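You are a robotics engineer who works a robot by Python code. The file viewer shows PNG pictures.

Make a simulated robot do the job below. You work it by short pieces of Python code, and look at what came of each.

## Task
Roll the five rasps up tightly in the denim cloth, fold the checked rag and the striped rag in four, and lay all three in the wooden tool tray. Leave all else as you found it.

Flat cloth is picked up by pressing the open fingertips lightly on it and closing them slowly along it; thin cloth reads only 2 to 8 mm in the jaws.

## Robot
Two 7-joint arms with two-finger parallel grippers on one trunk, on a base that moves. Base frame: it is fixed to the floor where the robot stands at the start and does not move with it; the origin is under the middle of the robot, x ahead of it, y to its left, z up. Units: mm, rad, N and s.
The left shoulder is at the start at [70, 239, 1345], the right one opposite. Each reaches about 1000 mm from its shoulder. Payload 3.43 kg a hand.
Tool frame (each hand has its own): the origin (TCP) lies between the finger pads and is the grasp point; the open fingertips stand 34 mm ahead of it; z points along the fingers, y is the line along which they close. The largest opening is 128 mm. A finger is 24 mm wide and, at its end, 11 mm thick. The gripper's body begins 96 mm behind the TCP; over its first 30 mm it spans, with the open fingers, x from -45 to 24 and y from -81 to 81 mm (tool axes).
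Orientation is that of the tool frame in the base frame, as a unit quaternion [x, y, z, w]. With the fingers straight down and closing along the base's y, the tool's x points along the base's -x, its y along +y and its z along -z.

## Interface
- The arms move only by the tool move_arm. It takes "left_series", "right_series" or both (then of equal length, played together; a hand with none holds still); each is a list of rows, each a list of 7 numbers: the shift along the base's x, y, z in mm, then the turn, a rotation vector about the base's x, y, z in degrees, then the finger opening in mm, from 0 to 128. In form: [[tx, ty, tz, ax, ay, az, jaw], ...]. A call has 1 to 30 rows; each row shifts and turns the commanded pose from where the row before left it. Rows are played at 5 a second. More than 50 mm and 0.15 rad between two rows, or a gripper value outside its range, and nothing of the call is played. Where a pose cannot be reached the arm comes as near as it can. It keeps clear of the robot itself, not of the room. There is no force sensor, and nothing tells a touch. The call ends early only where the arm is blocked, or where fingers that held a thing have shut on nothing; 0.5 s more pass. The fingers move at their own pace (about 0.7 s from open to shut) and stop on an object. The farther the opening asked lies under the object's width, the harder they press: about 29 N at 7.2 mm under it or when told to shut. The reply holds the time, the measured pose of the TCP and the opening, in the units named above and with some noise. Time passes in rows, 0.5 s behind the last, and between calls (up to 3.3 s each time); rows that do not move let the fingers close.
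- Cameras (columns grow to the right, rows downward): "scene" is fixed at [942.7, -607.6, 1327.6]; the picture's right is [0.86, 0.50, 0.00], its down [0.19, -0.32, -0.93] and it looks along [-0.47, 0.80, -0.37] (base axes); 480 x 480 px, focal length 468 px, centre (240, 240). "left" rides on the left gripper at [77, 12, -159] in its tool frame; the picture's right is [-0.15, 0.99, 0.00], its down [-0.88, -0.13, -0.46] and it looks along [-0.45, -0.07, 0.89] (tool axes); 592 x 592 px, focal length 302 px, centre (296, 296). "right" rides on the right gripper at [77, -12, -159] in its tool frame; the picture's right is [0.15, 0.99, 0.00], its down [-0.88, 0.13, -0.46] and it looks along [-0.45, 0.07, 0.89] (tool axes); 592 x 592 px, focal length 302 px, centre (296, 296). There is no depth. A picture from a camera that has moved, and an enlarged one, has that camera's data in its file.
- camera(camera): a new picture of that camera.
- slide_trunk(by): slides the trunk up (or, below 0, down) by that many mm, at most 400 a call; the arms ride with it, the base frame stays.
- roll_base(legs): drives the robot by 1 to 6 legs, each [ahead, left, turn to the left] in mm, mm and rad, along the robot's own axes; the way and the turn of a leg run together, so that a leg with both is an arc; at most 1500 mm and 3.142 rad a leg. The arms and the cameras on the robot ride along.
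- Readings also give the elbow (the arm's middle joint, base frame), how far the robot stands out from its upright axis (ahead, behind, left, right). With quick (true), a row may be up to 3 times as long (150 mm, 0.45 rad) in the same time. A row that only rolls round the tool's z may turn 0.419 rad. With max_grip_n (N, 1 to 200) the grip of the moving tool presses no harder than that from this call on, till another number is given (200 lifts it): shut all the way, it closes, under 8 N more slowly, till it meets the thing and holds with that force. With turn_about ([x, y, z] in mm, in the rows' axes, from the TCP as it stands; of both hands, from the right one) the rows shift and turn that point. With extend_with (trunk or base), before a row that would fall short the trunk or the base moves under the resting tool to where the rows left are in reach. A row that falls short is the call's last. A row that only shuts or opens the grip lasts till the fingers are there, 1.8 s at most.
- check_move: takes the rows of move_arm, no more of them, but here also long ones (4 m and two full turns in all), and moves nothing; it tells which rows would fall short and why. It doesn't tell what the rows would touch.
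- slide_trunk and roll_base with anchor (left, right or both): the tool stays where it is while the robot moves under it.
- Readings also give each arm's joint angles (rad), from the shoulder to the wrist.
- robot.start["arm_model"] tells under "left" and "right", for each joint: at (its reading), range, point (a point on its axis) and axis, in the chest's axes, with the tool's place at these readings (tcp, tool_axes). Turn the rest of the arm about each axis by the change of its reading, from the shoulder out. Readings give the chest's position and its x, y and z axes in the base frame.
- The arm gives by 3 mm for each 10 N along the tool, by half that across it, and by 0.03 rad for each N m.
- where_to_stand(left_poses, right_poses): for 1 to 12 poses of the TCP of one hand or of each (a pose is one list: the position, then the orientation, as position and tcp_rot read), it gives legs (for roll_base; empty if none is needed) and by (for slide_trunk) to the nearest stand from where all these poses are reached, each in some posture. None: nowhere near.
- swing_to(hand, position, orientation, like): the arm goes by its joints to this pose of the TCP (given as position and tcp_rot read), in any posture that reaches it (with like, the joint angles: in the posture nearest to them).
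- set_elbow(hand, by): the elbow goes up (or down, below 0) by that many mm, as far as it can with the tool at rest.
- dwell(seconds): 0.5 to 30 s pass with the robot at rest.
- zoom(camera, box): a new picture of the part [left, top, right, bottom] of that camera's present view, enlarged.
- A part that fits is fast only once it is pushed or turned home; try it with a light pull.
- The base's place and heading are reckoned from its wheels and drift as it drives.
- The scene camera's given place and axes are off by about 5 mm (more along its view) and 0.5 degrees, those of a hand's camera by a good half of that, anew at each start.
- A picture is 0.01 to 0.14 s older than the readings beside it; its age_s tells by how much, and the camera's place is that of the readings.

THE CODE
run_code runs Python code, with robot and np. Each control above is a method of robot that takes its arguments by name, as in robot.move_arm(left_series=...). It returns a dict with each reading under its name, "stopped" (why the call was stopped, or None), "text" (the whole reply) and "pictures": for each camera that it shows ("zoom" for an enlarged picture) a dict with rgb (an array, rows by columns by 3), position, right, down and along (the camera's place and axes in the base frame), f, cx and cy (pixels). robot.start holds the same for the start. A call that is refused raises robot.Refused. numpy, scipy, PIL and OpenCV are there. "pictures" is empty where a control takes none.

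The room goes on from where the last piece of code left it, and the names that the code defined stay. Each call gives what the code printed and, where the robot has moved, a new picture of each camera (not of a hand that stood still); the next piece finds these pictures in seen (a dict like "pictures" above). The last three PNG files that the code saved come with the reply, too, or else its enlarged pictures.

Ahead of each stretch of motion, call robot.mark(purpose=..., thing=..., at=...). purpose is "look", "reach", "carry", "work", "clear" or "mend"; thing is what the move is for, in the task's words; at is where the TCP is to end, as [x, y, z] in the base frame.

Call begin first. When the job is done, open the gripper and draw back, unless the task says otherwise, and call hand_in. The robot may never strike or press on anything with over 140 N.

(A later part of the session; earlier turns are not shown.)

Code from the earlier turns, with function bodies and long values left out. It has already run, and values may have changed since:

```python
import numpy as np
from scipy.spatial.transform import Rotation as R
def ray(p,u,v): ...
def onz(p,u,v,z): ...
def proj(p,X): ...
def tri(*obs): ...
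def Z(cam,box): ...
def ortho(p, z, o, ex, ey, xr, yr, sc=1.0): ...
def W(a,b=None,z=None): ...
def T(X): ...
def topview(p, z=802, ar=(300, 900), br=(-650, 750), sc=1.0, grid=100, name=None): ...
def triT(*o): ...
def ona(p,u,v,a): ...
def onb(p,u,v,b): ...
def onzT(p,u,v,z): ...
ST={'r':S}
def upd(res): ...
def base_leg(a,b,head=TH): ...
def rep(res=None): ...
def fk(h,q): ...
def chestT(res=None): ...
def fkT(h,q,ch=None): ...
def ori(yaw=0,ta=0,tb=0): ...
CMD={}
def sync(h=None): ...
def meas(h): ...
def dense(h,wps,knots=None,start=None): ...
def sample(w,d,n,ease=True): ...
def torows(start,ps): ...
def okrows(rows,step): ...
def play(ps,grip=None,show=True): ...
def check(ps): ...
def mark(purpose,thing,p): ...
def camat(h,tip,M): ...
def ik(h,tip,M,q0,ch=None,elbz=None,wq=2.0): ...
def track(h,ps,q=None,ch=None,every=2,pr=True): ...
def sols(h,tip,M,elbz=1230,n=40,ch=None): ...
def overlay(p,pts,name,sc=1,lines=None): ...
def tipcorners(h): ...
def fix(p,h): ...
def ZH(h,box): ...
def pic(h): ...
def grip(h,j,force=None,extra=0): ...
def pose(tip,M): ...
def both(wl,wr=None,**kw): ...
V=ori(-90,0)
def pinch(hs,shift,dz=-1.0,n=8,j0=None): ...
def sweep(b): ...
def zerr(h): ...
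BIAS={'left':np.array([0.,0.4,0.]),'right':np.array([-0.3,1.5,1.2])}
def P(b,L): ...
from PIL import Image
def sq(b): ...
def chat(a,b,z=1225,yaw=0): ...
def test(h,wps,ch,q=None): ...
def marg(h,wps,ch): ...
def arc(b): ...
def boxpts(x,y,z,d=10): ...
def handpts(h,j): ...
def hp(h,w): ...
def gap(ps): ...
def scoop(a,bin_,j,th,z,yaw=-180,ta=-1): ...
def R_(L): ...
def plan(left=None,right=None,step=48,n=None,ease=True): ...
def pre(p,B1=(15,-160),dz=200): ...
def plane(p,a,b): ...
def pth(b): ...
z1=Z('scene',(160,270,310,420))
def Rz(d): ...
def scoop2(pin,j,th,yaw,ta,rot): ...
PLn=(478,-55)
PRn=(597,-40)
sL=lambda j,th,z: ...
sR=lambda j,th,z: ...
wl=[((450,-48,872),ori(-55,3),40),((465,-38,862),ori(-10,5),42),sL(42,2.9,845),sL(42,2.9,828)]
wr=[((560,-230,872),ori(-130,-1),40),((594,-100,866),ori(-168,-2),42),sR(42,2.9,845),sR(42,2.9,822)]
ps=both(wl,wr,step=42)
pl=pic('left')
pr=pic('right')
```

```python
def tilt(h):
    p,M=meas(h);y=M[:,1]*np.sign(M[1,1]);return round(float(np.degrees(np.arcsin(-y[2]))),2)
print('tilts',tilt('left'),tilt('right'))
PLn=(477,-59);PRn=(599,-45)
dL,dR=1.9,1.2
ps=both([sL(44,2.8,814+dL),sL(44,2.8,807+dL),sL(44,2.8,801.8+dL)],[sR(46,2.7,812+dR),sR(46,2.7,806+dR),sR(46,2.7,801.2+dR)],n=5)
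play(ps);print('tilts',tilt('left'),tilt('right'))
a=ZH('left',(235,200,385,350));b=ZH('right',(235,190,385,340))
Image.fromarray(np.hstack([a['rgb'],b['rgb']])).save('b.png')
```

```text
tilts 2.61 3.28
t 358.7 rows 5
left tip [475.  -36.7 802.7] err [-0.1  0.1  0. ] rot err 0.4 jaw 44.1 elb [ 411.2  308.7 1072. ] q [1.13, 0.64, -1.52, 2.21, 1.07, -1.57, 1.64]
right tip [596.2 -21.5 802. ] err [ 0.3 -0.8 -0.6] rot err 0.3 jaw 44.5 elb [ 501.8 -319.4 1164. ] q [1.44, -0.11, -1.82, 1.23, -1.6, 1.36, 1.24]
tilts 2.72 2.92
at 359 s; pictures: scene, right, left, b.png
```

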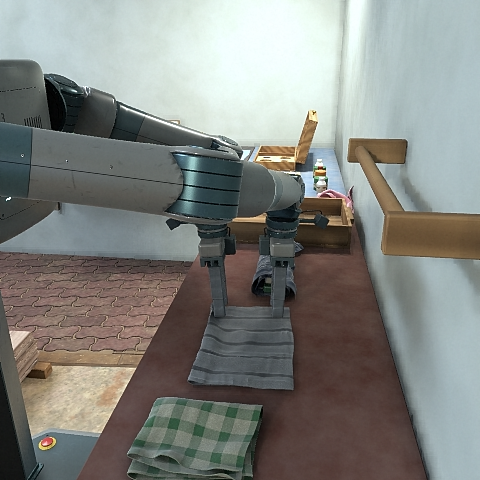

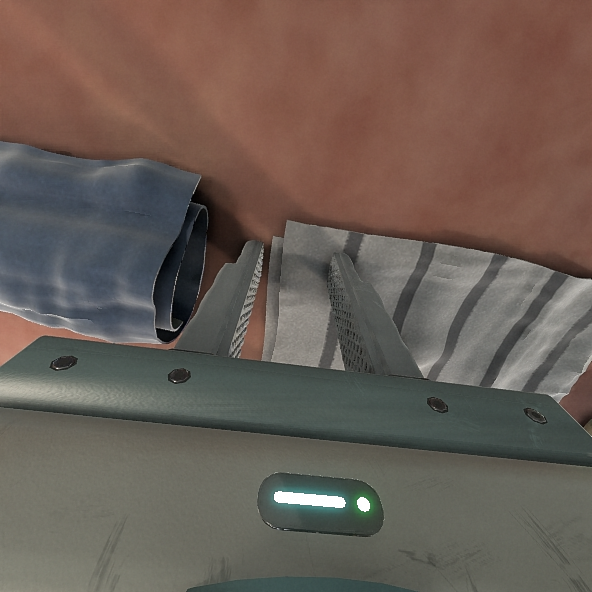

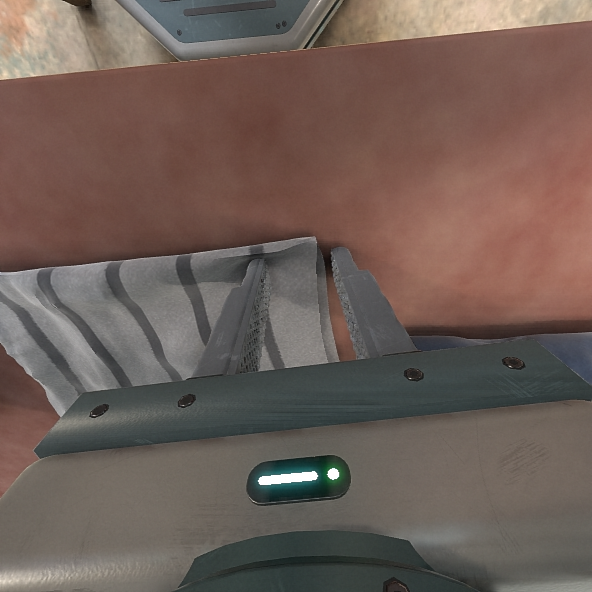

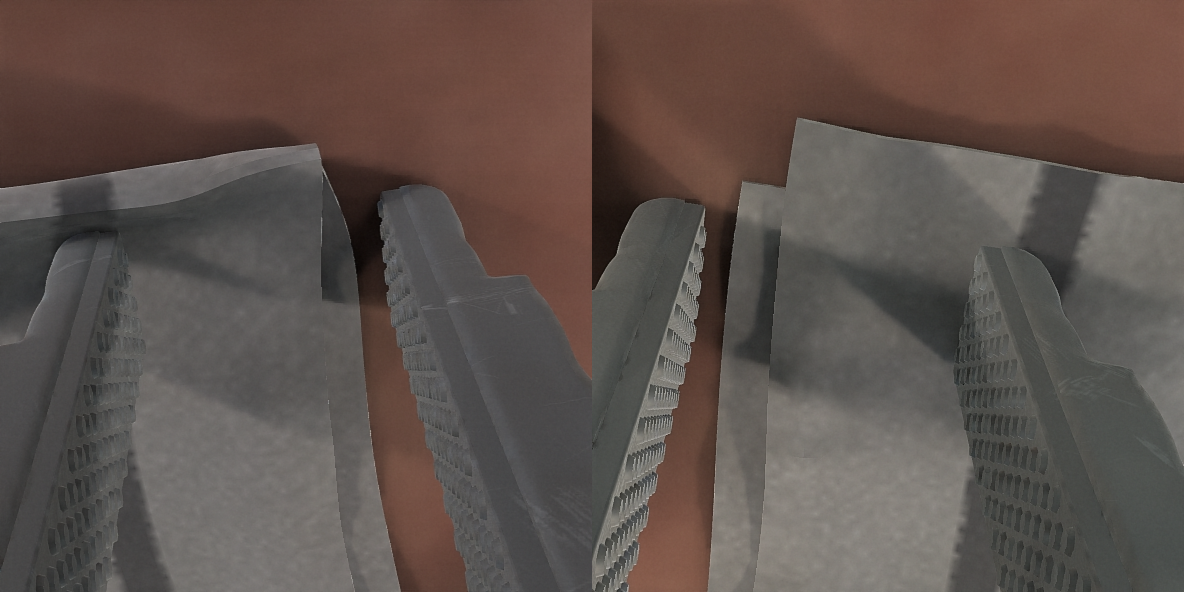

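```python
mark('work','striped rag',(598,-42,803))
th=lambda j,k:np.degrees(np.arcsin(k/(j+11)))
js=(43,39,35,31,27,23,19,15,12)
ps={'left':[[p+BIAS['left'],M,float(j)] for p,M,j in [sL(j-1,min(th(j,2.45),5.5),801.6+dL) for j in js]],
    'right':[[p+BIAS['right'],M,float(j)] for p,M,j in [sR(j,min(th(j,2.25),5.2),801.0+dR) for j in js]]}
play(ps)
a=ZH('left',(235,200,385,350));b=ZH('right',(235,190,385,340))
Image.fromarray(np.hstack([a['rgb'],b['rgb']])).save('b.png')
```

```text
t 361.0 rows 9
left tip [475.9 -50.6 802.5] err [-0.6  2.5 -0.4] rot err 0.9 jaw 12.5 elb [ 411.5  304.2 1067. ] q [1.12, 0.62, -1.5, 2.21, 1.06, -1.55, 1.64]
right tip [597.4 -37.3 801.9] err [-0.6  0.2 -0.9] rot err 0.4 jaw 12.2 elb [ 502.7 -325.1 1168. ] q [1.45, -0.1, -1.84, 1.25, -1.61, 1.38, 1.25]
at 361 s; pictures: scene, right, left, b.png
```

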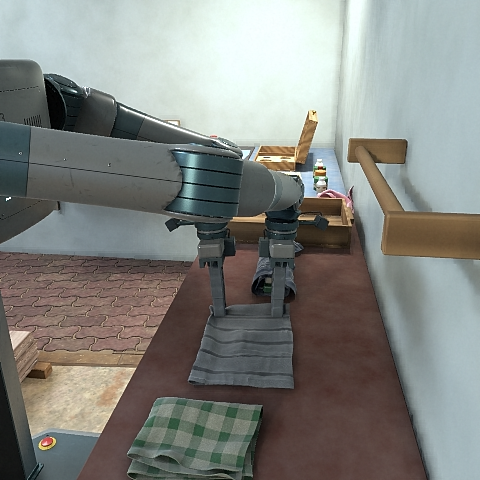

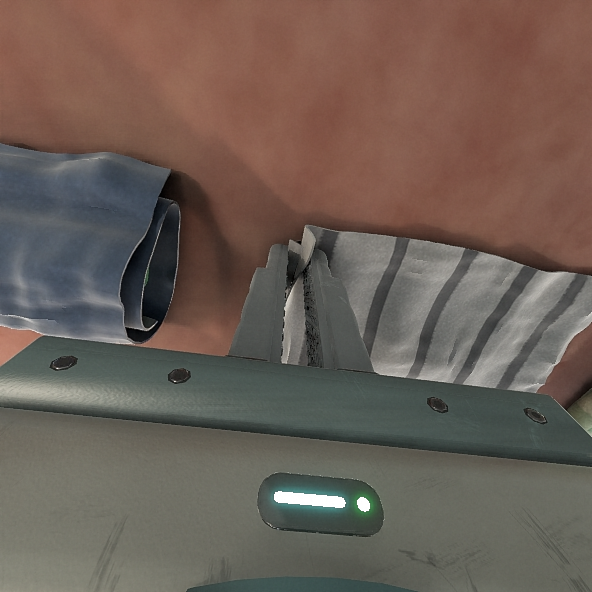

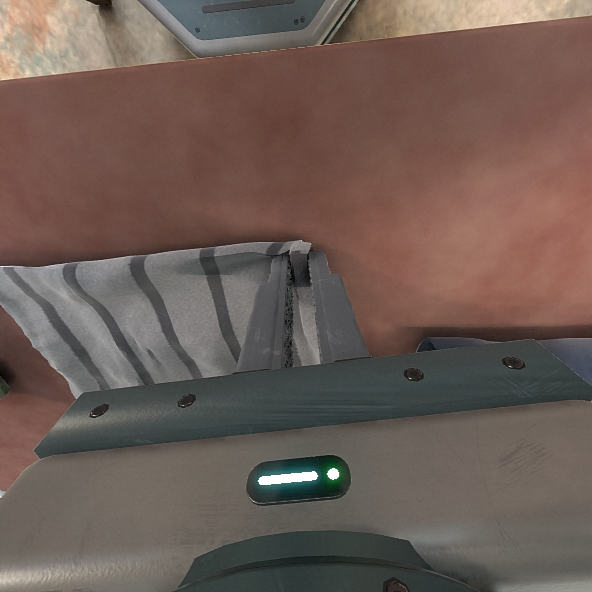

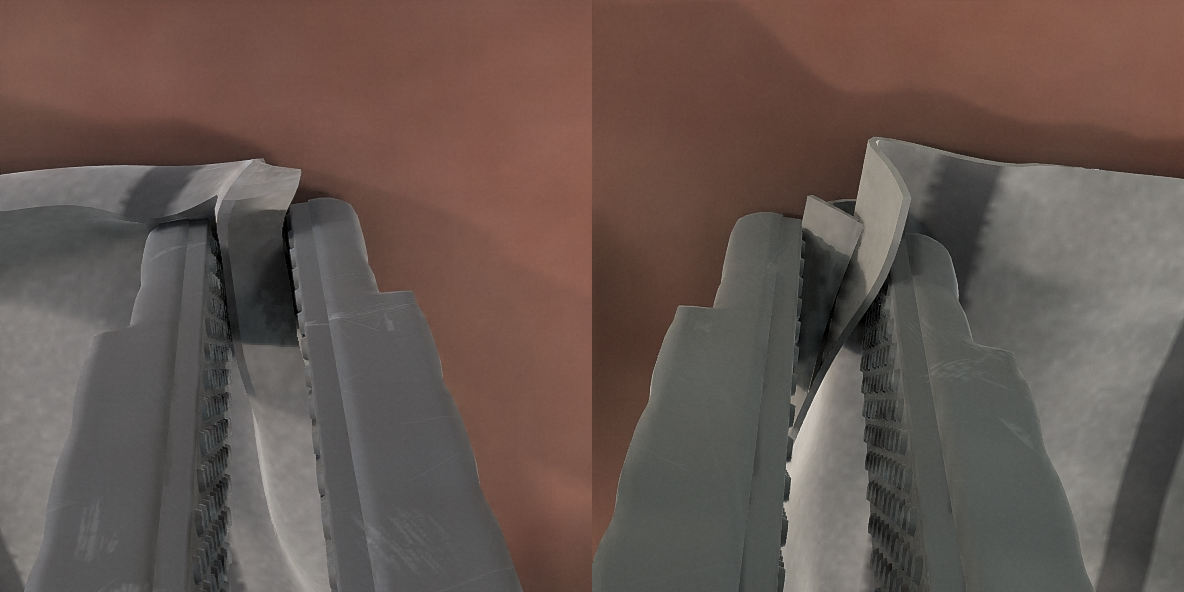

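```python
ps={h:[[CMD[h][0]+[0,d,0],CMD[h][1],j] for d,j in ((-2,8.),(-4,4.),(-5,0.),(-5,0.))] for h in ('left','right')}
play(ps)
rel=[(96,16,-3),(84,40,0),(55,75,0),(10,95,3),(-25,83,7),(-58,58,10),(-82,36,12)]
def arm(a0,a1,bc,yaw,ta,r0,r1,dz):
    out=[]
    for d,z,tb in rel:
        s=(104-d)/200
        out.append(((a0+(a1-a0)*s,bc+d,800+z+dz),Rz(r0+(r1-r0)*s)@ori(yaw,ta,tb),0))
    return out
wl=arm(477,486,-159,0,5,5,3,dL);wr=arm(598,608,-149,-180,-2,7,3,dR)
ps=both(wl,wr,step=26);print(min(gap(ps)),'rod',min(np.hypot(*(hp('right',w)[:,[0,2]]-[746,1160]).T).min() for w in ps['right']));check(ps)
```

```text
t 366.8 rows 4
left tip [476.4 -56.2 802.6] err [-0.1  2.  -0.4] rot err 0.3 jaw 10.3 elb [ 413.5  301.2 1066. ] q [1.11, 0.61, -1.5, 2.2, 1.06, -1.55, 1.64]
right tip [597.5 -42.3 802.2] err [-0.5  0.3 -0.7] rot err 0.4 jaw 3.4 elb [ 503.9 -330.  1168. ] q [1.45, -0.09, -1.84, 1.26, -1.61, 1.38, 1.25]
40 rod 49.968621801009675
13 rows: every row is in reach
at 367 s; pictures: scene, right, left
```

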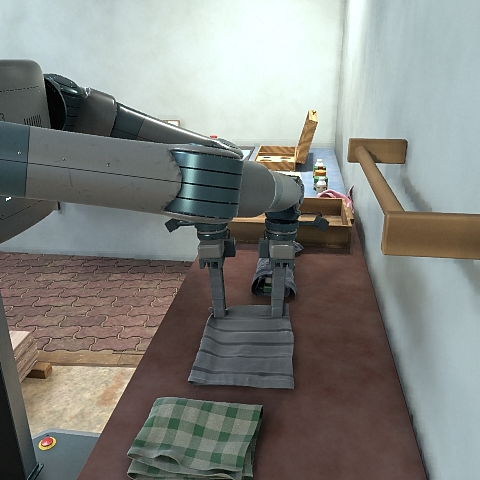

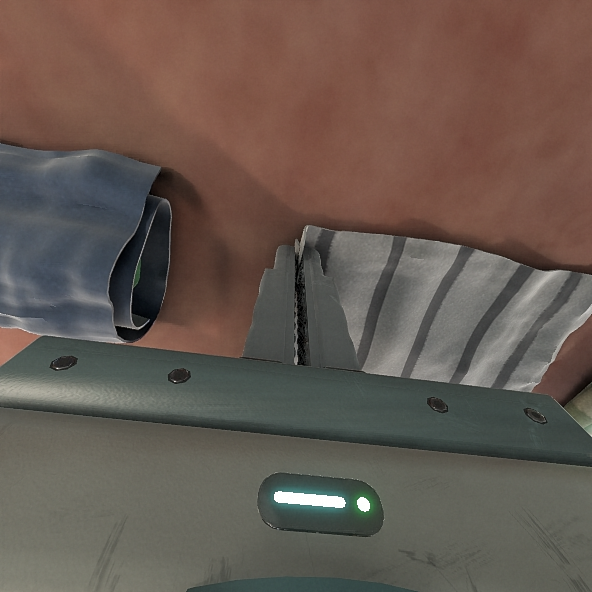

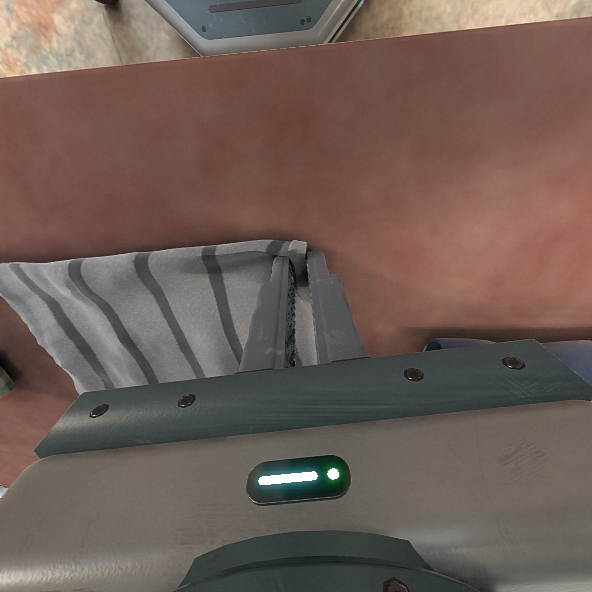

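```python
play(ps)
pr=pic('right');pl=pic('left')
A=topview(pr,z=806,ar=(430,680),br=(-340,-90),sc=3.6,grid=20,name='r.png')
B=topview(pl,z=806,ar=(430,680),br=(-340,-90),sc=3.6,grid=20,name='l.png')
z=Z('scene',(170,290,310,430));Image.fromarray(z['rgb']).resize((900,900),Image.LANCZOS).save('s.png')
```

```text
t 370.7 rows 13
left tip [ 485.1 -241.1  835.7] err [-0.2 -0.5 -2.2] rot err 0.3 jaw 10.3 elb [ 498.2   36.3 1129. ] q [1.35, -0.03, -1.68, 1.74, 1.3, -1.74, 1.82]
right tip [ 607.2 -230.5  835.6] err [ 0.2 -1.  -2.8] rot err 0.2 jaw 3.4 elb [ 469.7 -581.1 1176.9] q [1.45, 0.52, -1.74, 1.71, -1.59, 1.19, 1.12]
at 371 s; pictures: scene, right, left, r.png, l.png, s.png
```

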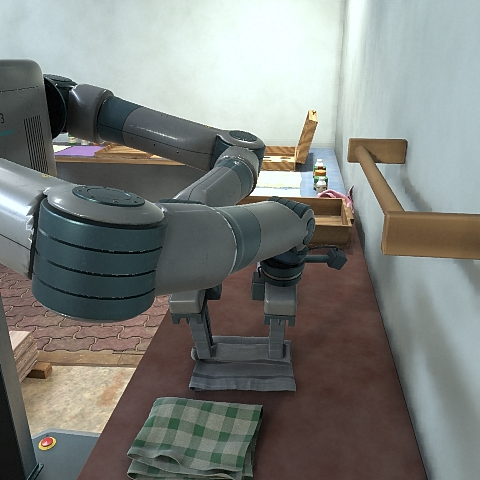

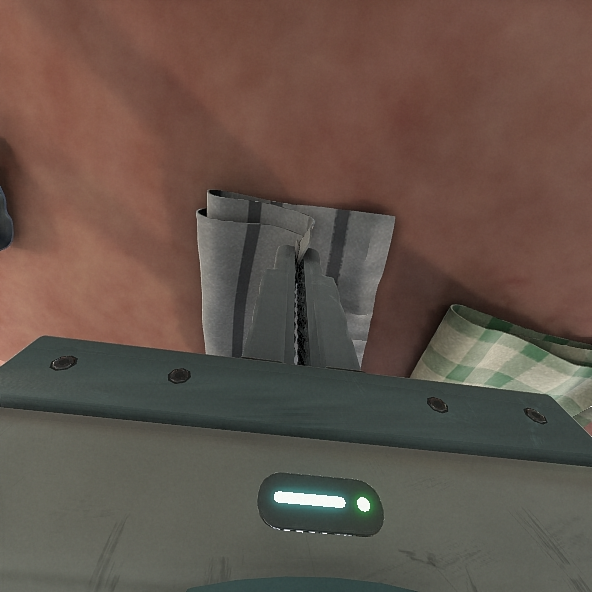

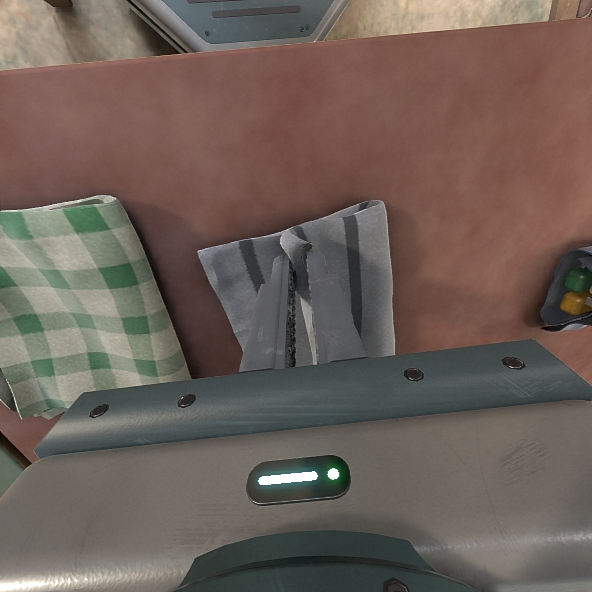

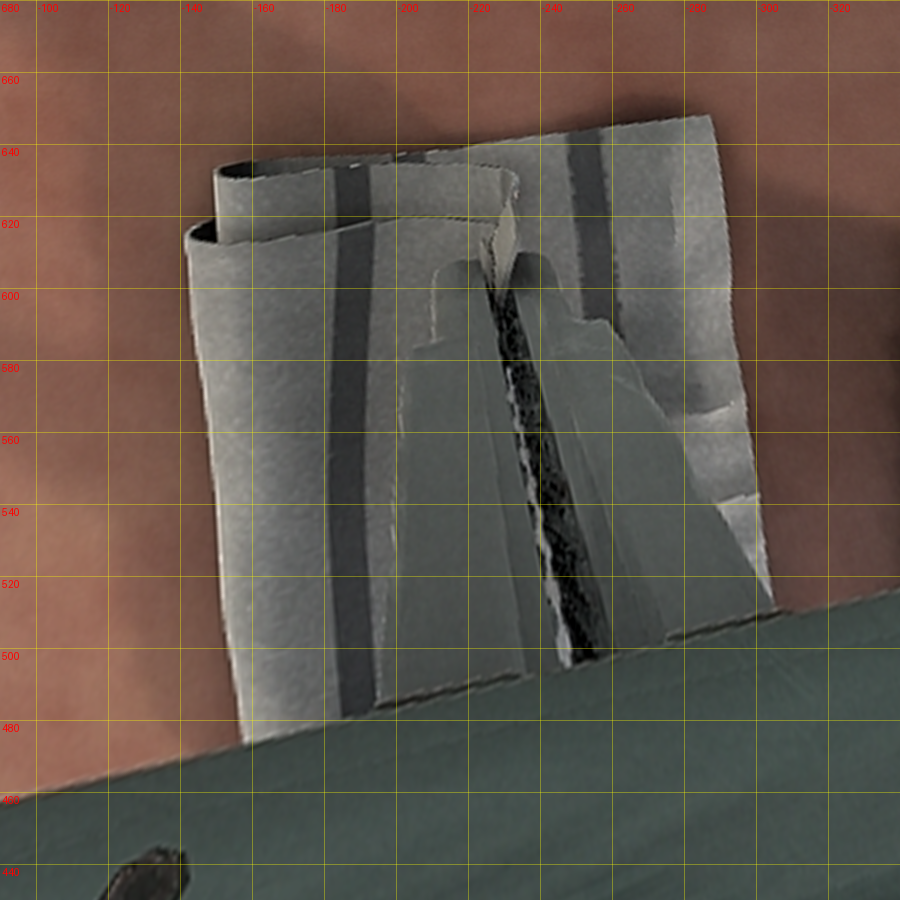

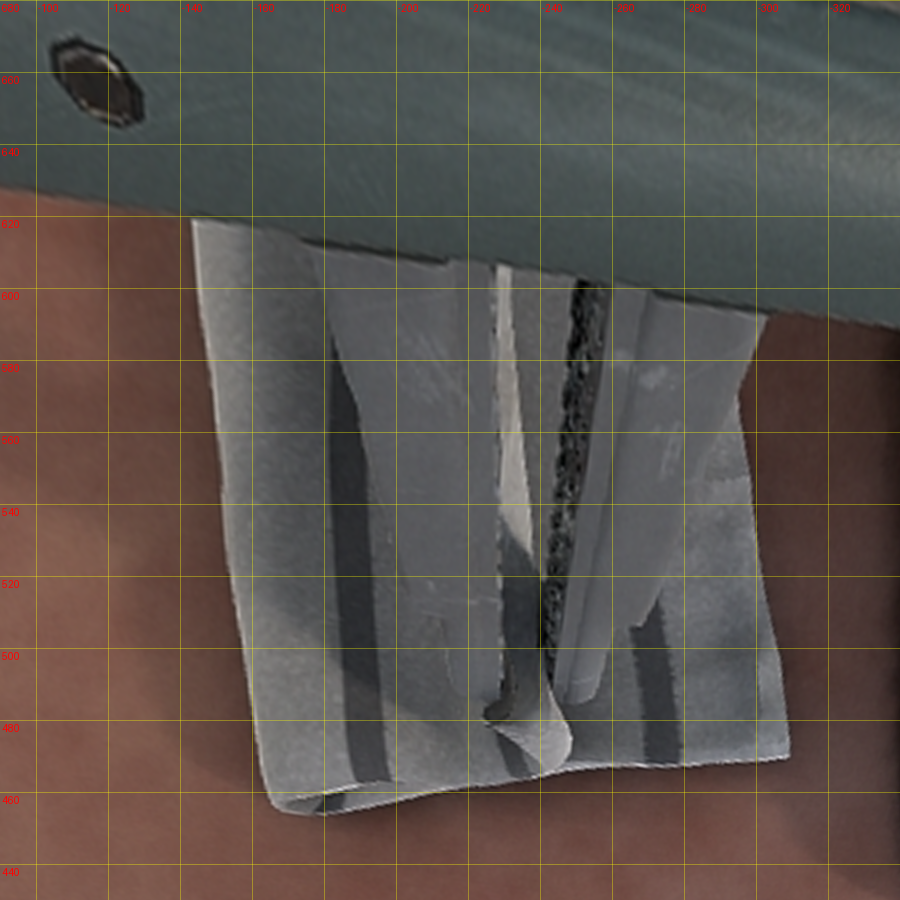

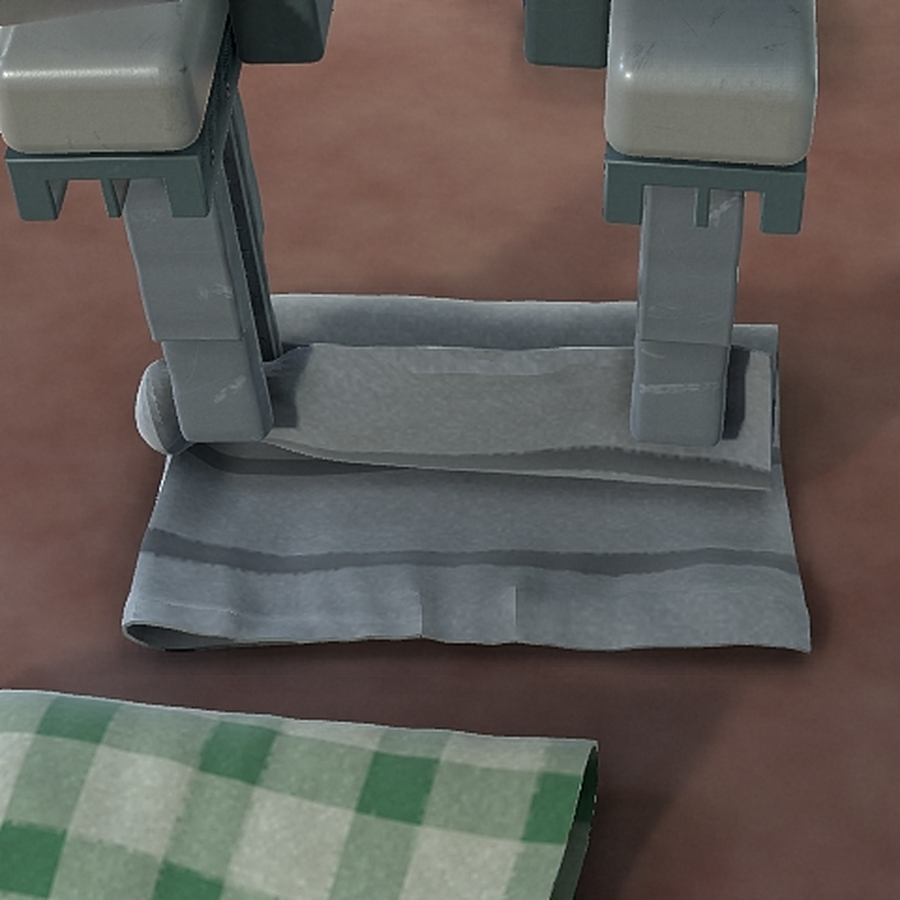

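```python
ML=Rz(6)@ori(0,5,12);MR=Rz(6)@ori(-180,-2,12)
play(both([((490,-262,832+dL),ML,0)],[((612,-237,830+dR),MR,0)],n=4),show=False)
mark('clear','striped rag',(617,-312,856))
ML0=Rz(6)@ori(0,5,0);MR0=Rz(6)@ori(-180,-2,0)
wl=[((491,-273,830+dL),ML,32),((492,-285,817+dL),Rz(6)@ori(0,5,4),32),((494,-308,811+dL),ML0,26),((495,-315,828),ML0,26),((495,-312,858),ML0,26)]
wr=[((613,-249,827+dR),MR,28),((614,-261,814+dR),Rz(6)@ori(-180,-2,4),30),((616,-292,809+dR),MR0,26),((617,-302,828),MR0,26),((617,-300,858),MR0,26)]
ps=both(wl,wr,step=14);check(ps);play(ps)
pr=pic('right');pl=pic('left')
A=topview(pr,z=808,ar=(430,680),br=(-360,-110),sc=3.6,grid=20,name='r.png')
B=topview(pl,z=808,ar=(430,680),br=(-360,-110),sc=3.6,grid=20,name='l.png')
z=Z('scene',(170,290,310,430));Image.fromarray(z['rgb']).resize((900,900),Image.LANCZOS).save('s.png')
```

```text
13 rows: every row is in reach
t 375.1 rows 13
left tip [ 494.7 -311.7  855.9] err [-0.3 -0.1 -2.1] rot err 0.4 jaw 25.8 elb [ 496.    23.2 1127. ] q [1.34, -0.06, -1.59, 1.7, 1.25, -1.62, 1.85]
right tip [ 616.3 -299.4  856.8] err [-0.4 -0.9 -2.4] rot err 0.1 jaw 25.5 elb [ 469.3 -587.5 1211. ] q [1.55, 0.53, -1.8, 1.71, -1.6, 1.35, 1.08]
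at 375 s; pictures: scene, right, left, r.png, l.png, s.png
```

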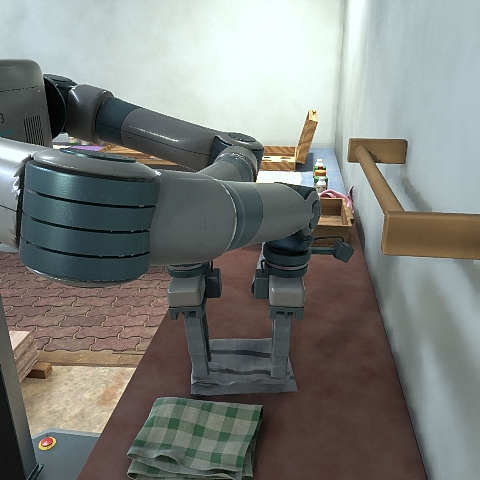

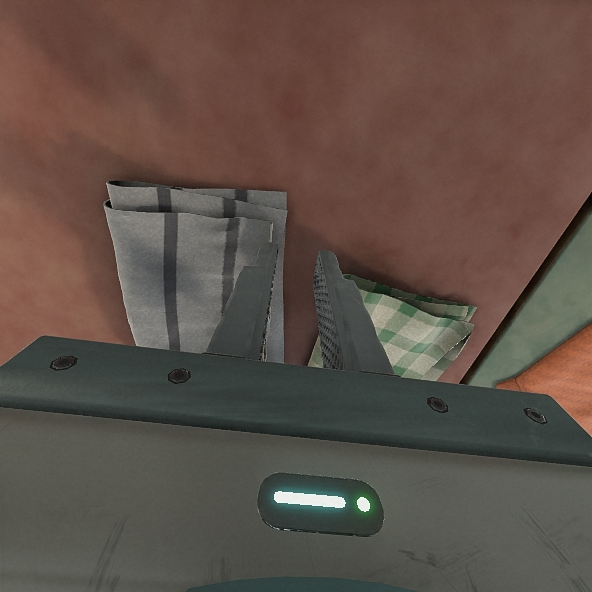

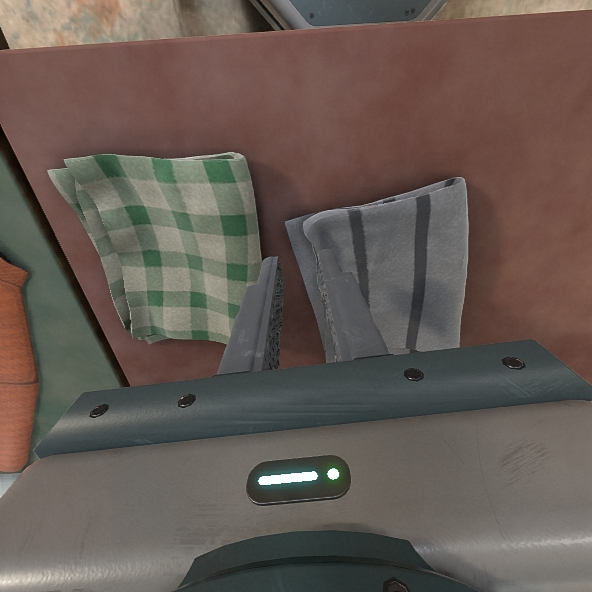

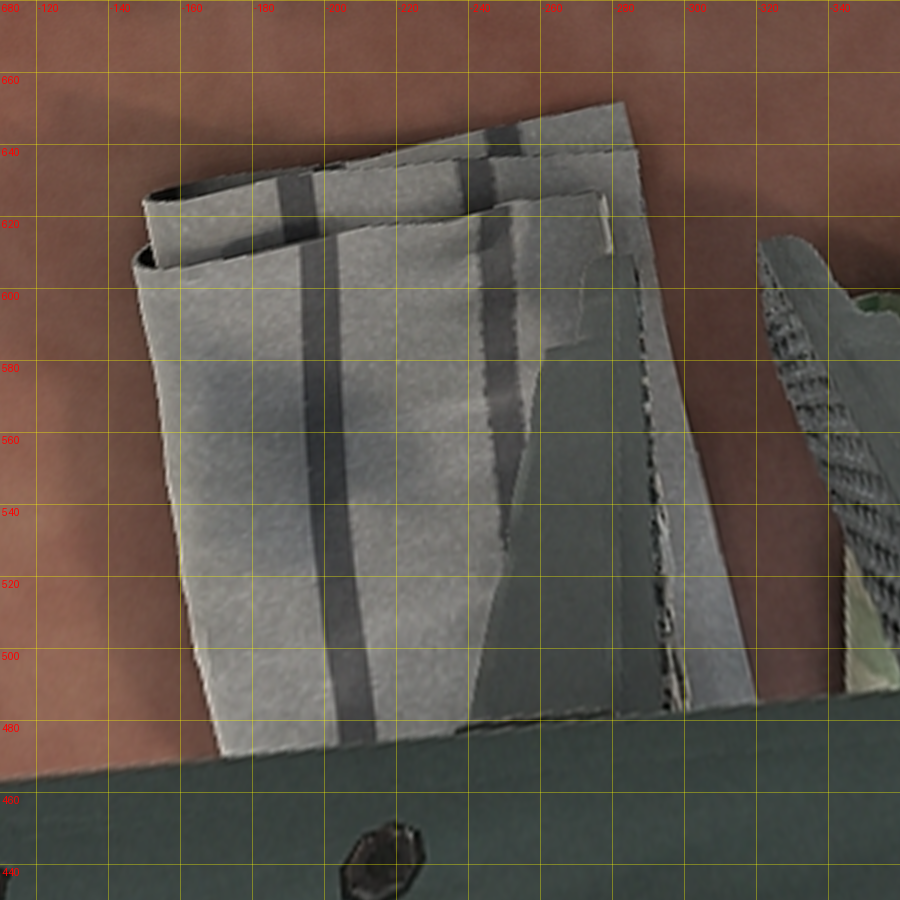

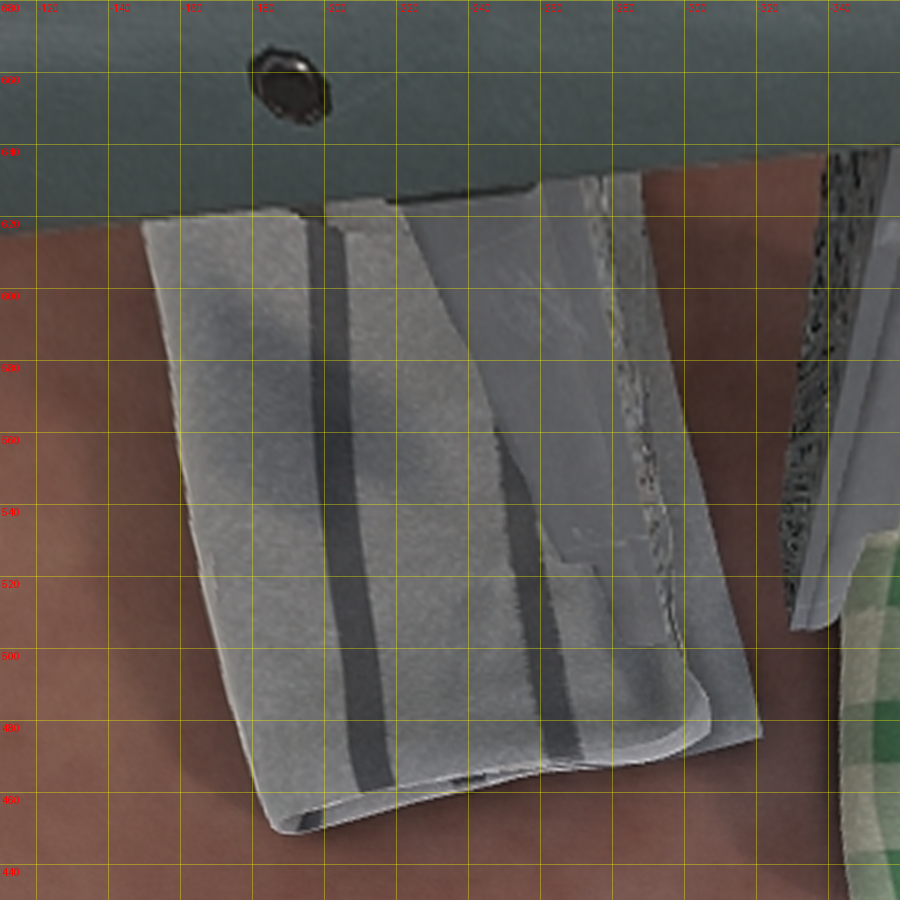

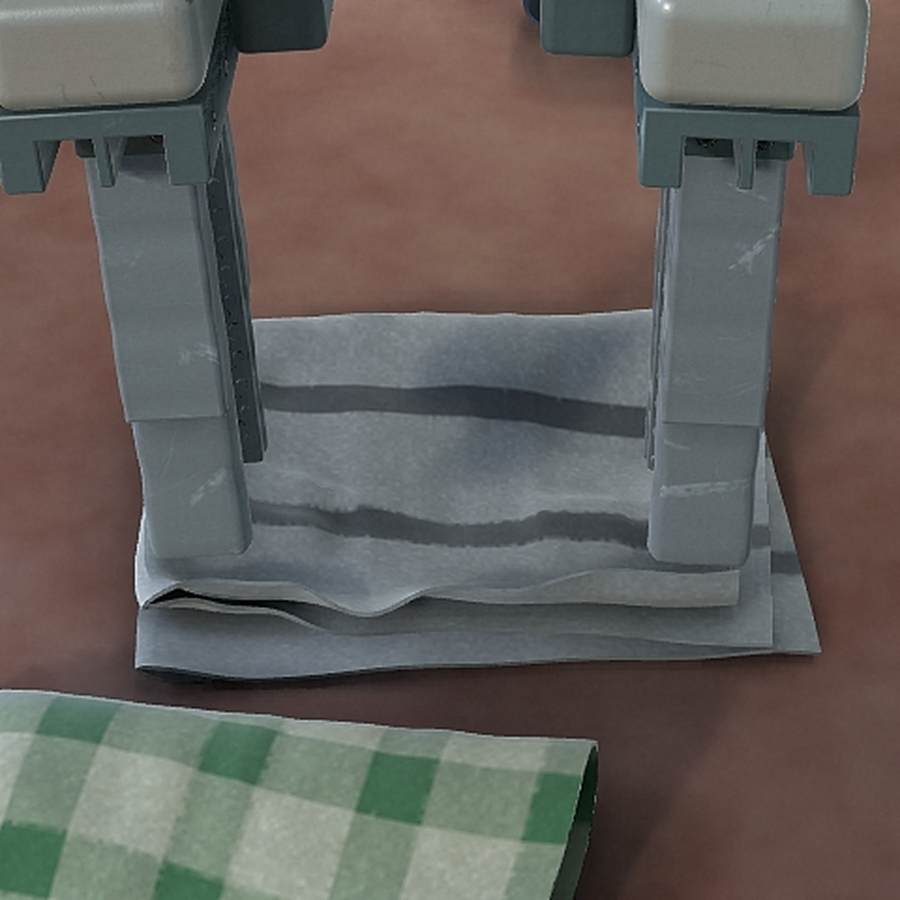

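```python
print(ST['r']['stands out'])
s=pic('scene')
for uv in ((50,377),(35,381),(0,392),(20,388)): print('pallet',onzT(s,*uv,0))
z=Z('scene',(0,240,240,480));Image.fromarray(z['rgb']).resize((900,900),Image.LANCZOS).save('s.png')
for b0 in (440,470):
    ch=chat(31,b0,1227,0)
    test('left',[((465,490,1020),ori(0,3)),((465,590,825),ori(0,3)),((580,400,900),ori(-45)),((580,264,806),V),((600,350,900),ori(-135)),((660,425,816),ori(-180))],ch)
    test('right',[((680,490,1020),ori(-180,5)),((680,590,825),ori(-180,5)),((580,200,900),ori(-135)),((580,104,806),V),((500,250,900),ori(-135)),((500,425,816),ori(-180))],ch)
```

```text
[710.0, 300.0, 300.0, 510.0]
pallet [-415.7  643.5    0. ]
pallet [-466.9  609.4    0. ]
pallet [-575.2  523.2    0. ]
pallet [-505.8  558.     0. ]
l (465, 490, 1020) e 0.0 marg 0.25 [1.56, 0.4, -1.35, 2.24, 1.64, -1.76, 1.83] elb [ 507.  818. 1228.] wr [ 451.  490. 1290.]
l (465, 590, 825) e 0.0 marg 0.22 [1.24, 0.69, -1.61, 2.29, 1.16, -1.55, 1.6] elb [ 431.  927. 1114.] wr [ 451.  590. 1095.]
l (580, 400, 900) e 0.0 marg 0.4 [1.41, 0.2, -1.52, 1.71, 1.42, -1.61, 0.71] elb [ 522.  733. 1162.] wr [ 580.  400. 1170.]
l (580, 264, 806) e 0.0 marg 0.27 [1.33, -0.13, -1.66, 1.3, 1.35, -1.45, -0.12] elb [ 508.  591. 1122.] wr [ 580.  264. 1076.]
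l (600, 350, 900) e 0.0 marg 0.47 [1.48, 0.08, -1.59, 1.53, 1.48, -1.53, -0.9] elb [ 528.  680. 1186.] wr [ 600.  350. 1170.]
l (660, 425, 816) e 0.0 marg 0.59 [1.4, 0.19, -1.69, 1.4, 1.43, -1.39, -1.91] elb [ 520.  726. 1151.] wr [ 660.  425. 1086.]
r (680, 490, 1020) e 0.0 marg 0.51 [1.75, 0.13, -1.68, 1.4, -1.47, 1.5, 1.27] elb [ 526.  178. 1299.] wr [ 657.  490. 1289.]
r (680, 590, 825) e 0.0 marg 0.26 [1.47, -0.14, -1.82, 1.08, -1.64, 1.29, 1.26] elb [ 519.  292. 1176.] wr [ 657.  590. 1094.]
r (580, 200, 900) e 0.0 marg 0.53 [1.66, 0.81, -1.86, 1.98, -1.6, 1.35, 0.38] elb [ 422.  -89. 1246.] wr [ 580.  200. 1170.]
r (580, 104, 806) e 0.0 marg 0.59 [1.56, 0.95, -1.98, 1.88, -1.71, 1.18, -0.61] elb [ 378. -132. 1209.] wr [ 580.  104. 1076.]
r (500, 250, 900) e 0.0 marg 0.29 [1.67, 0.76, -1.88, 2.23, -1.66, 1.34, 0.69] elb [ 436.  -72. 1250.] wr [ 500.  250. 1170.]
r (500, 425, 816) e 0.0 marg 0.53 [1.44, 0.32, -1.82, 1.99, -1.81, 1.36, 1.71] elb [ 515.   96. 1163.] wr [ 500.  425. 1086.]
l (465, 490, 1020) e 0.0 marg 0.25 [1.55, 0.33, -1.36, 2.19, 1.63, -1.76, 1.86] elb [ 516.  816. 1228.] wr [ 451.  490. 1290.]
l (465, 590, 825) e 0.0 marg 0.25 [1.25, 0.61, -1.62, 2.27, 1.17, -1.56, 1.66] elb [ 450.  928. 1110.] wr [ 451.  590. 1095.]
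l (580, 400, 900) e 0.0 marg 0.4 [1.41, 0.13, -1.52, 1.65, 1.42, -1.61, 0.72] elb [ 524.  734. 1162.] wr [ 580.  400. 1170.]
l (580, 264, 806) e 0.0 marg 0.2 [1.32, -0.21, -1.65, 1.2, 1.35, -1.45, -0.14] elb [ 500.  589. 1123.] wr [ 580.  264. 1076.]
l (600, 350, 900) e 0.0 marg 0.41 [1.47, 0.01, -1.59, 1.46, 1.47, -1.54, -0.91] elb [ 527.  680. 1185.] wr [ 600.  350. 1170.]
l (660, 425, 816) e 0.0 marg 0.52 [1.39, 0.12, -1.69, 1.34, 1.43, -1.4, -1.9] elb [ 522.  728. 1149.] wr [ 660.  425. 1086.]
r (680, 490, 1020) e 0.0 marg 0.51 [1.75, 0.19, -1.68, 1.46, -1.47, 1.49, 1.27] elb [ 523.  179. 1300.] wr [ 657.  490. 1289.]
r (680, 590, 825) e 0.0 marg 0.33 [1.48, -0.07, -1.82, 1.18, -1.65, 1.29, 1.28] elb [ 525.  290. 1179.] wr [ 657.  590. 1094.]
r (580, 200, 900) e 0.0 marg 0.54 [1.66, 0.87, -1.86, 1.98, -1.6, 1.35, 0.32] elb [ 403.  -79. 1244.] wr [ 580.  200. 1170.]
r (580, 104, 806) e 0.0 marg 0.6 [1.55, 1.0, -1.97, 1.86, -1.71, 1.18, -0.68] elb [ 360. -116. 1208.] wr [ 580.  104. 1076.]
r (500, 250, 900) e 0.0 marg 0.28 [1.67, 0.84, -1.87, 2.24, -1.66, 1.35, 0.62] elb [ 414.  -68. 1246.] wr [ 500.  250. 1170.]
r (500, 425, 816) e 0.0 marg 0.48 [1.43, 0.39, -1.81, 2.03, -1.83, 1.38, 1.68] elb [ 506.   95. 1159.] wr [ 500.  425. 1086.]
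at 375 s; pictures: s.png
```

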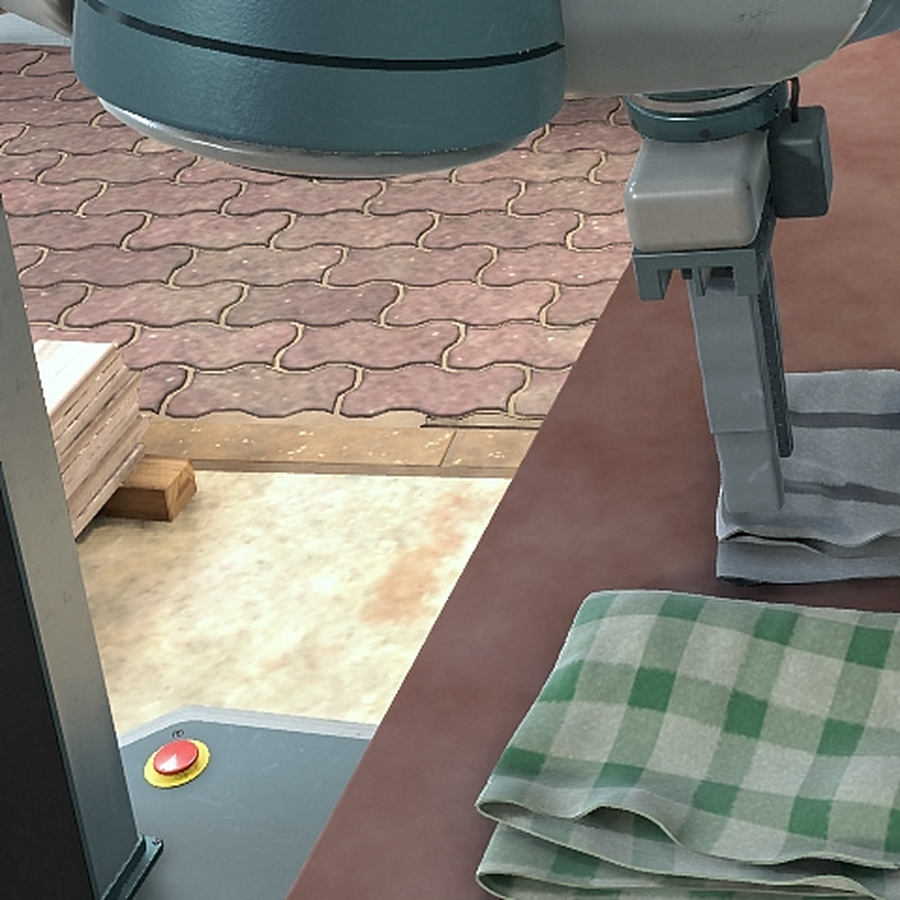

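```python
print('floor strip',onzT(s,80,366,0))
PLn=(546,-193);PRn=(510,-372);dL,dR=2.1,1.3
sL=lambda j,th,z:scoop2((*PLn,z+dL),j,th,0,0,11)
sR=lambda j,th,z:scoop2((*PRn,z+dR),j,th,-180,0,0)
wl=[((500,-230,870),Rz(9)@ori(0,3,-3),40),sL(44,5,858),sL(44,5,842)]
wr=[((590,-345,870),ori(-180,-1,-3),40),sR(44,5,858),sR(44,5,842)]
ps=both(wl,wr,step=36);print(gap(ps));check(ps)
```

```text
floor strip [-319.3  735.     0. ]
[38, 38, 34, 31, 19, 37, 40, 40]
8 rows: every row is in reach
at 375 s; pictures: scene
```

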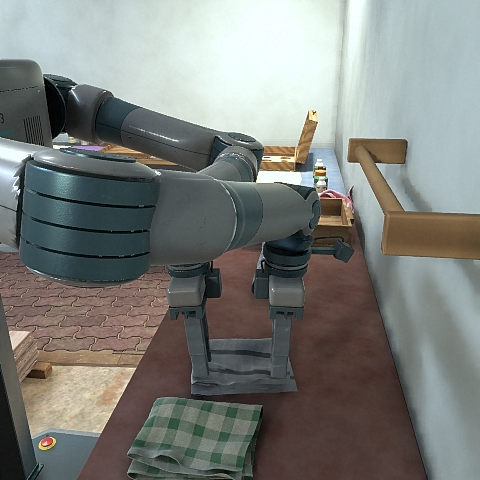

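```python
wl=[((498,-190,870),Rz(9)@ori(0,3,-3),40),sL(44,5,860),sL(44,5,842)]
wr=[((590,-352,870),ori(-180,-1,-2),40),sR(44,5,860),sR(44,5,842)]
ps=both(wl,wr,step=38);print(gap(ps))
mark('reach','checked rag and striped rag',(510,-350,804))
play(ps)
pl=pic('left');pr=pic('right')
topview(pl,z=812,ar=(430,660),br=(-290,-90),sc=4,grid=10,name='l.png')
topview(pr,z=812,ar=(410,640),br=(-490,-290),sc=4,grid=10,name='r.png')
```

```text
[40, 45, 52, 53, 52, 41, 40, 40, 40]
t 377.4 rows 9
left tip [ 541.5 -171.2  840.1] err [-0.3 -0.1 -2.1] rot err 0.2 jaw 42.9 elb [ 482.9  186.8 1115. ] q [1.3, 0.32, -1.54, 1.85, 1.29, -1.5, 1.71]
right tip [ 509.6 -349.4  840.2] err [-0.1 -0.8 -2.4] rot err 0.5 jaw 43.7 elb [ 438.5 -640.7 1208. ] q [1.55, 0.67, -1.88, 2.11, -1.78, 1.39, 1.47]
at 377 s; pictures: scene, right, left, l.png, r.png
```

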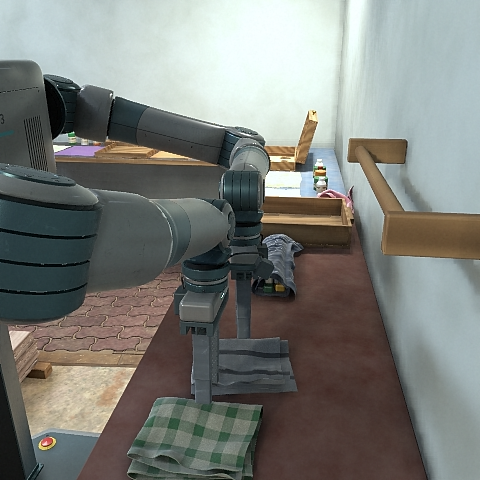

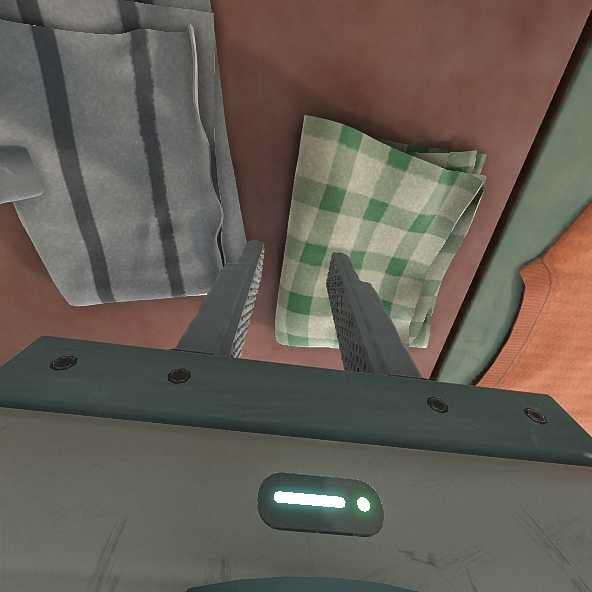

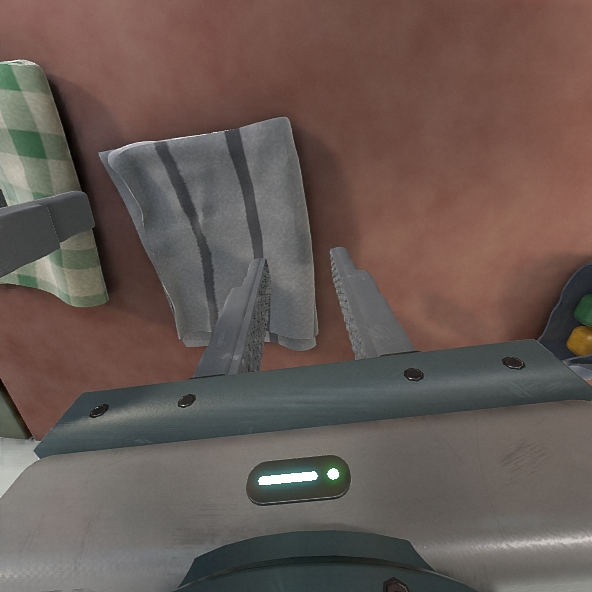

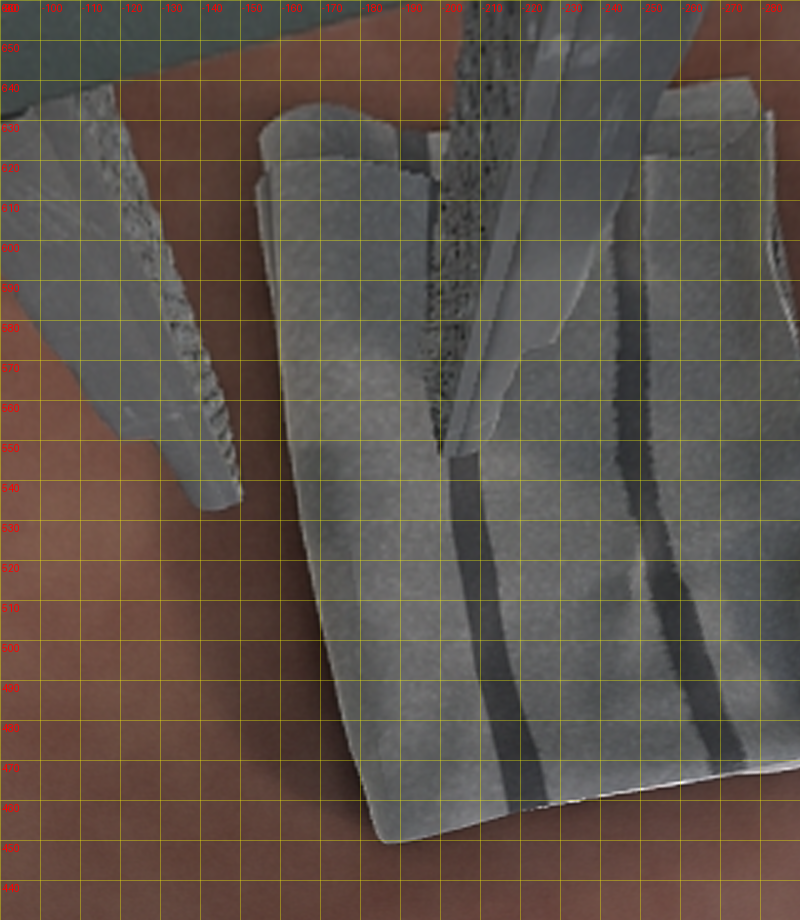

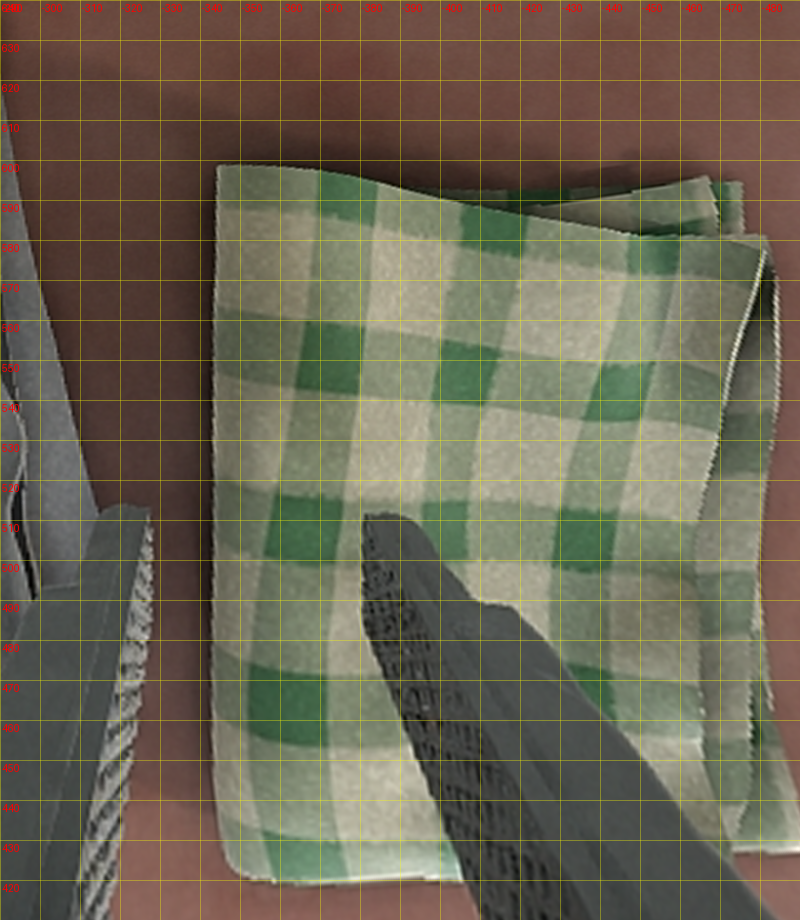

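```python
PLn=(546,-197);PRn=(510,-378)
ps=both([sL(44,5,825),sL(44,5,812),sL(44,5,803.8)],[sR(44,5,825),sR(44,5,812),sR(44,5,803.8)],n=6)
play(ps);print('tilts',tilt('left'),tilt('right'))
js=(40,36,32,28,24,20,16,13)
ps={h:[[p+BIAS[h],M,float(j)] for p,M,j in [f(j,min(th(j,4.6),8.5),803.8) for j in js]] for h,f in (('left',sL),('right',sR))}
play(ps)
a=ZH('left',(200,100,420,360));b=ZH('right',(200,100,420,360))
Image.fromarray(np.hstack([a['rgb'],b['rgb']])).save('b.png')
z=Z('scene',(120,300,300,480));Image.fromarray(z['rgb']).resize((900,900),Image.LANCZOS).save('s.png')
```

```text
t 379.2 rows 6
left tip [ 541.4 -174.8  802.9] err [-0.5  0.3 -1.1] rot err 0.2 jaw 42.9 elb [ 477.4  181.5 1093. ] q [1.24, 0.31, -1.57, 1.81, 1.23, -1.46, 1.69]
right tip [ 509.5 -355.1  802.9] err [-0.2 -0.5 -1.4] rot err 0.2 jaw 43.3 elb [ 437.1 -641.2 1188. ] q [1.49, 0.67, -1.93, 2.07, -1.85, 1.34, 1.46]
tilts 4.93 5.17
t 381.2 rows 8
left tip [ 544.7 -189.5  803.4] err [-0.1  0.8 -1.6] rot err 0.3 jaw 13.3 elb [ 474.6  182.6 1087. ] q [1.23, 0.31, -1.55, 1.81, 1.22, -1.42, 1.68]
right tip [ 510.1 -370.7  803.3] err [ 0.4 -0.6 -2. ] rot err 0.3 jaw 12.9 elb [ 437.9 -639.4 1191. ] q [1.5, 0.67, -1.94, 2.07, -1.86, 1.39, 1.47]
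at 381 s; pictures: scene, right, left, b.png, s.png
```

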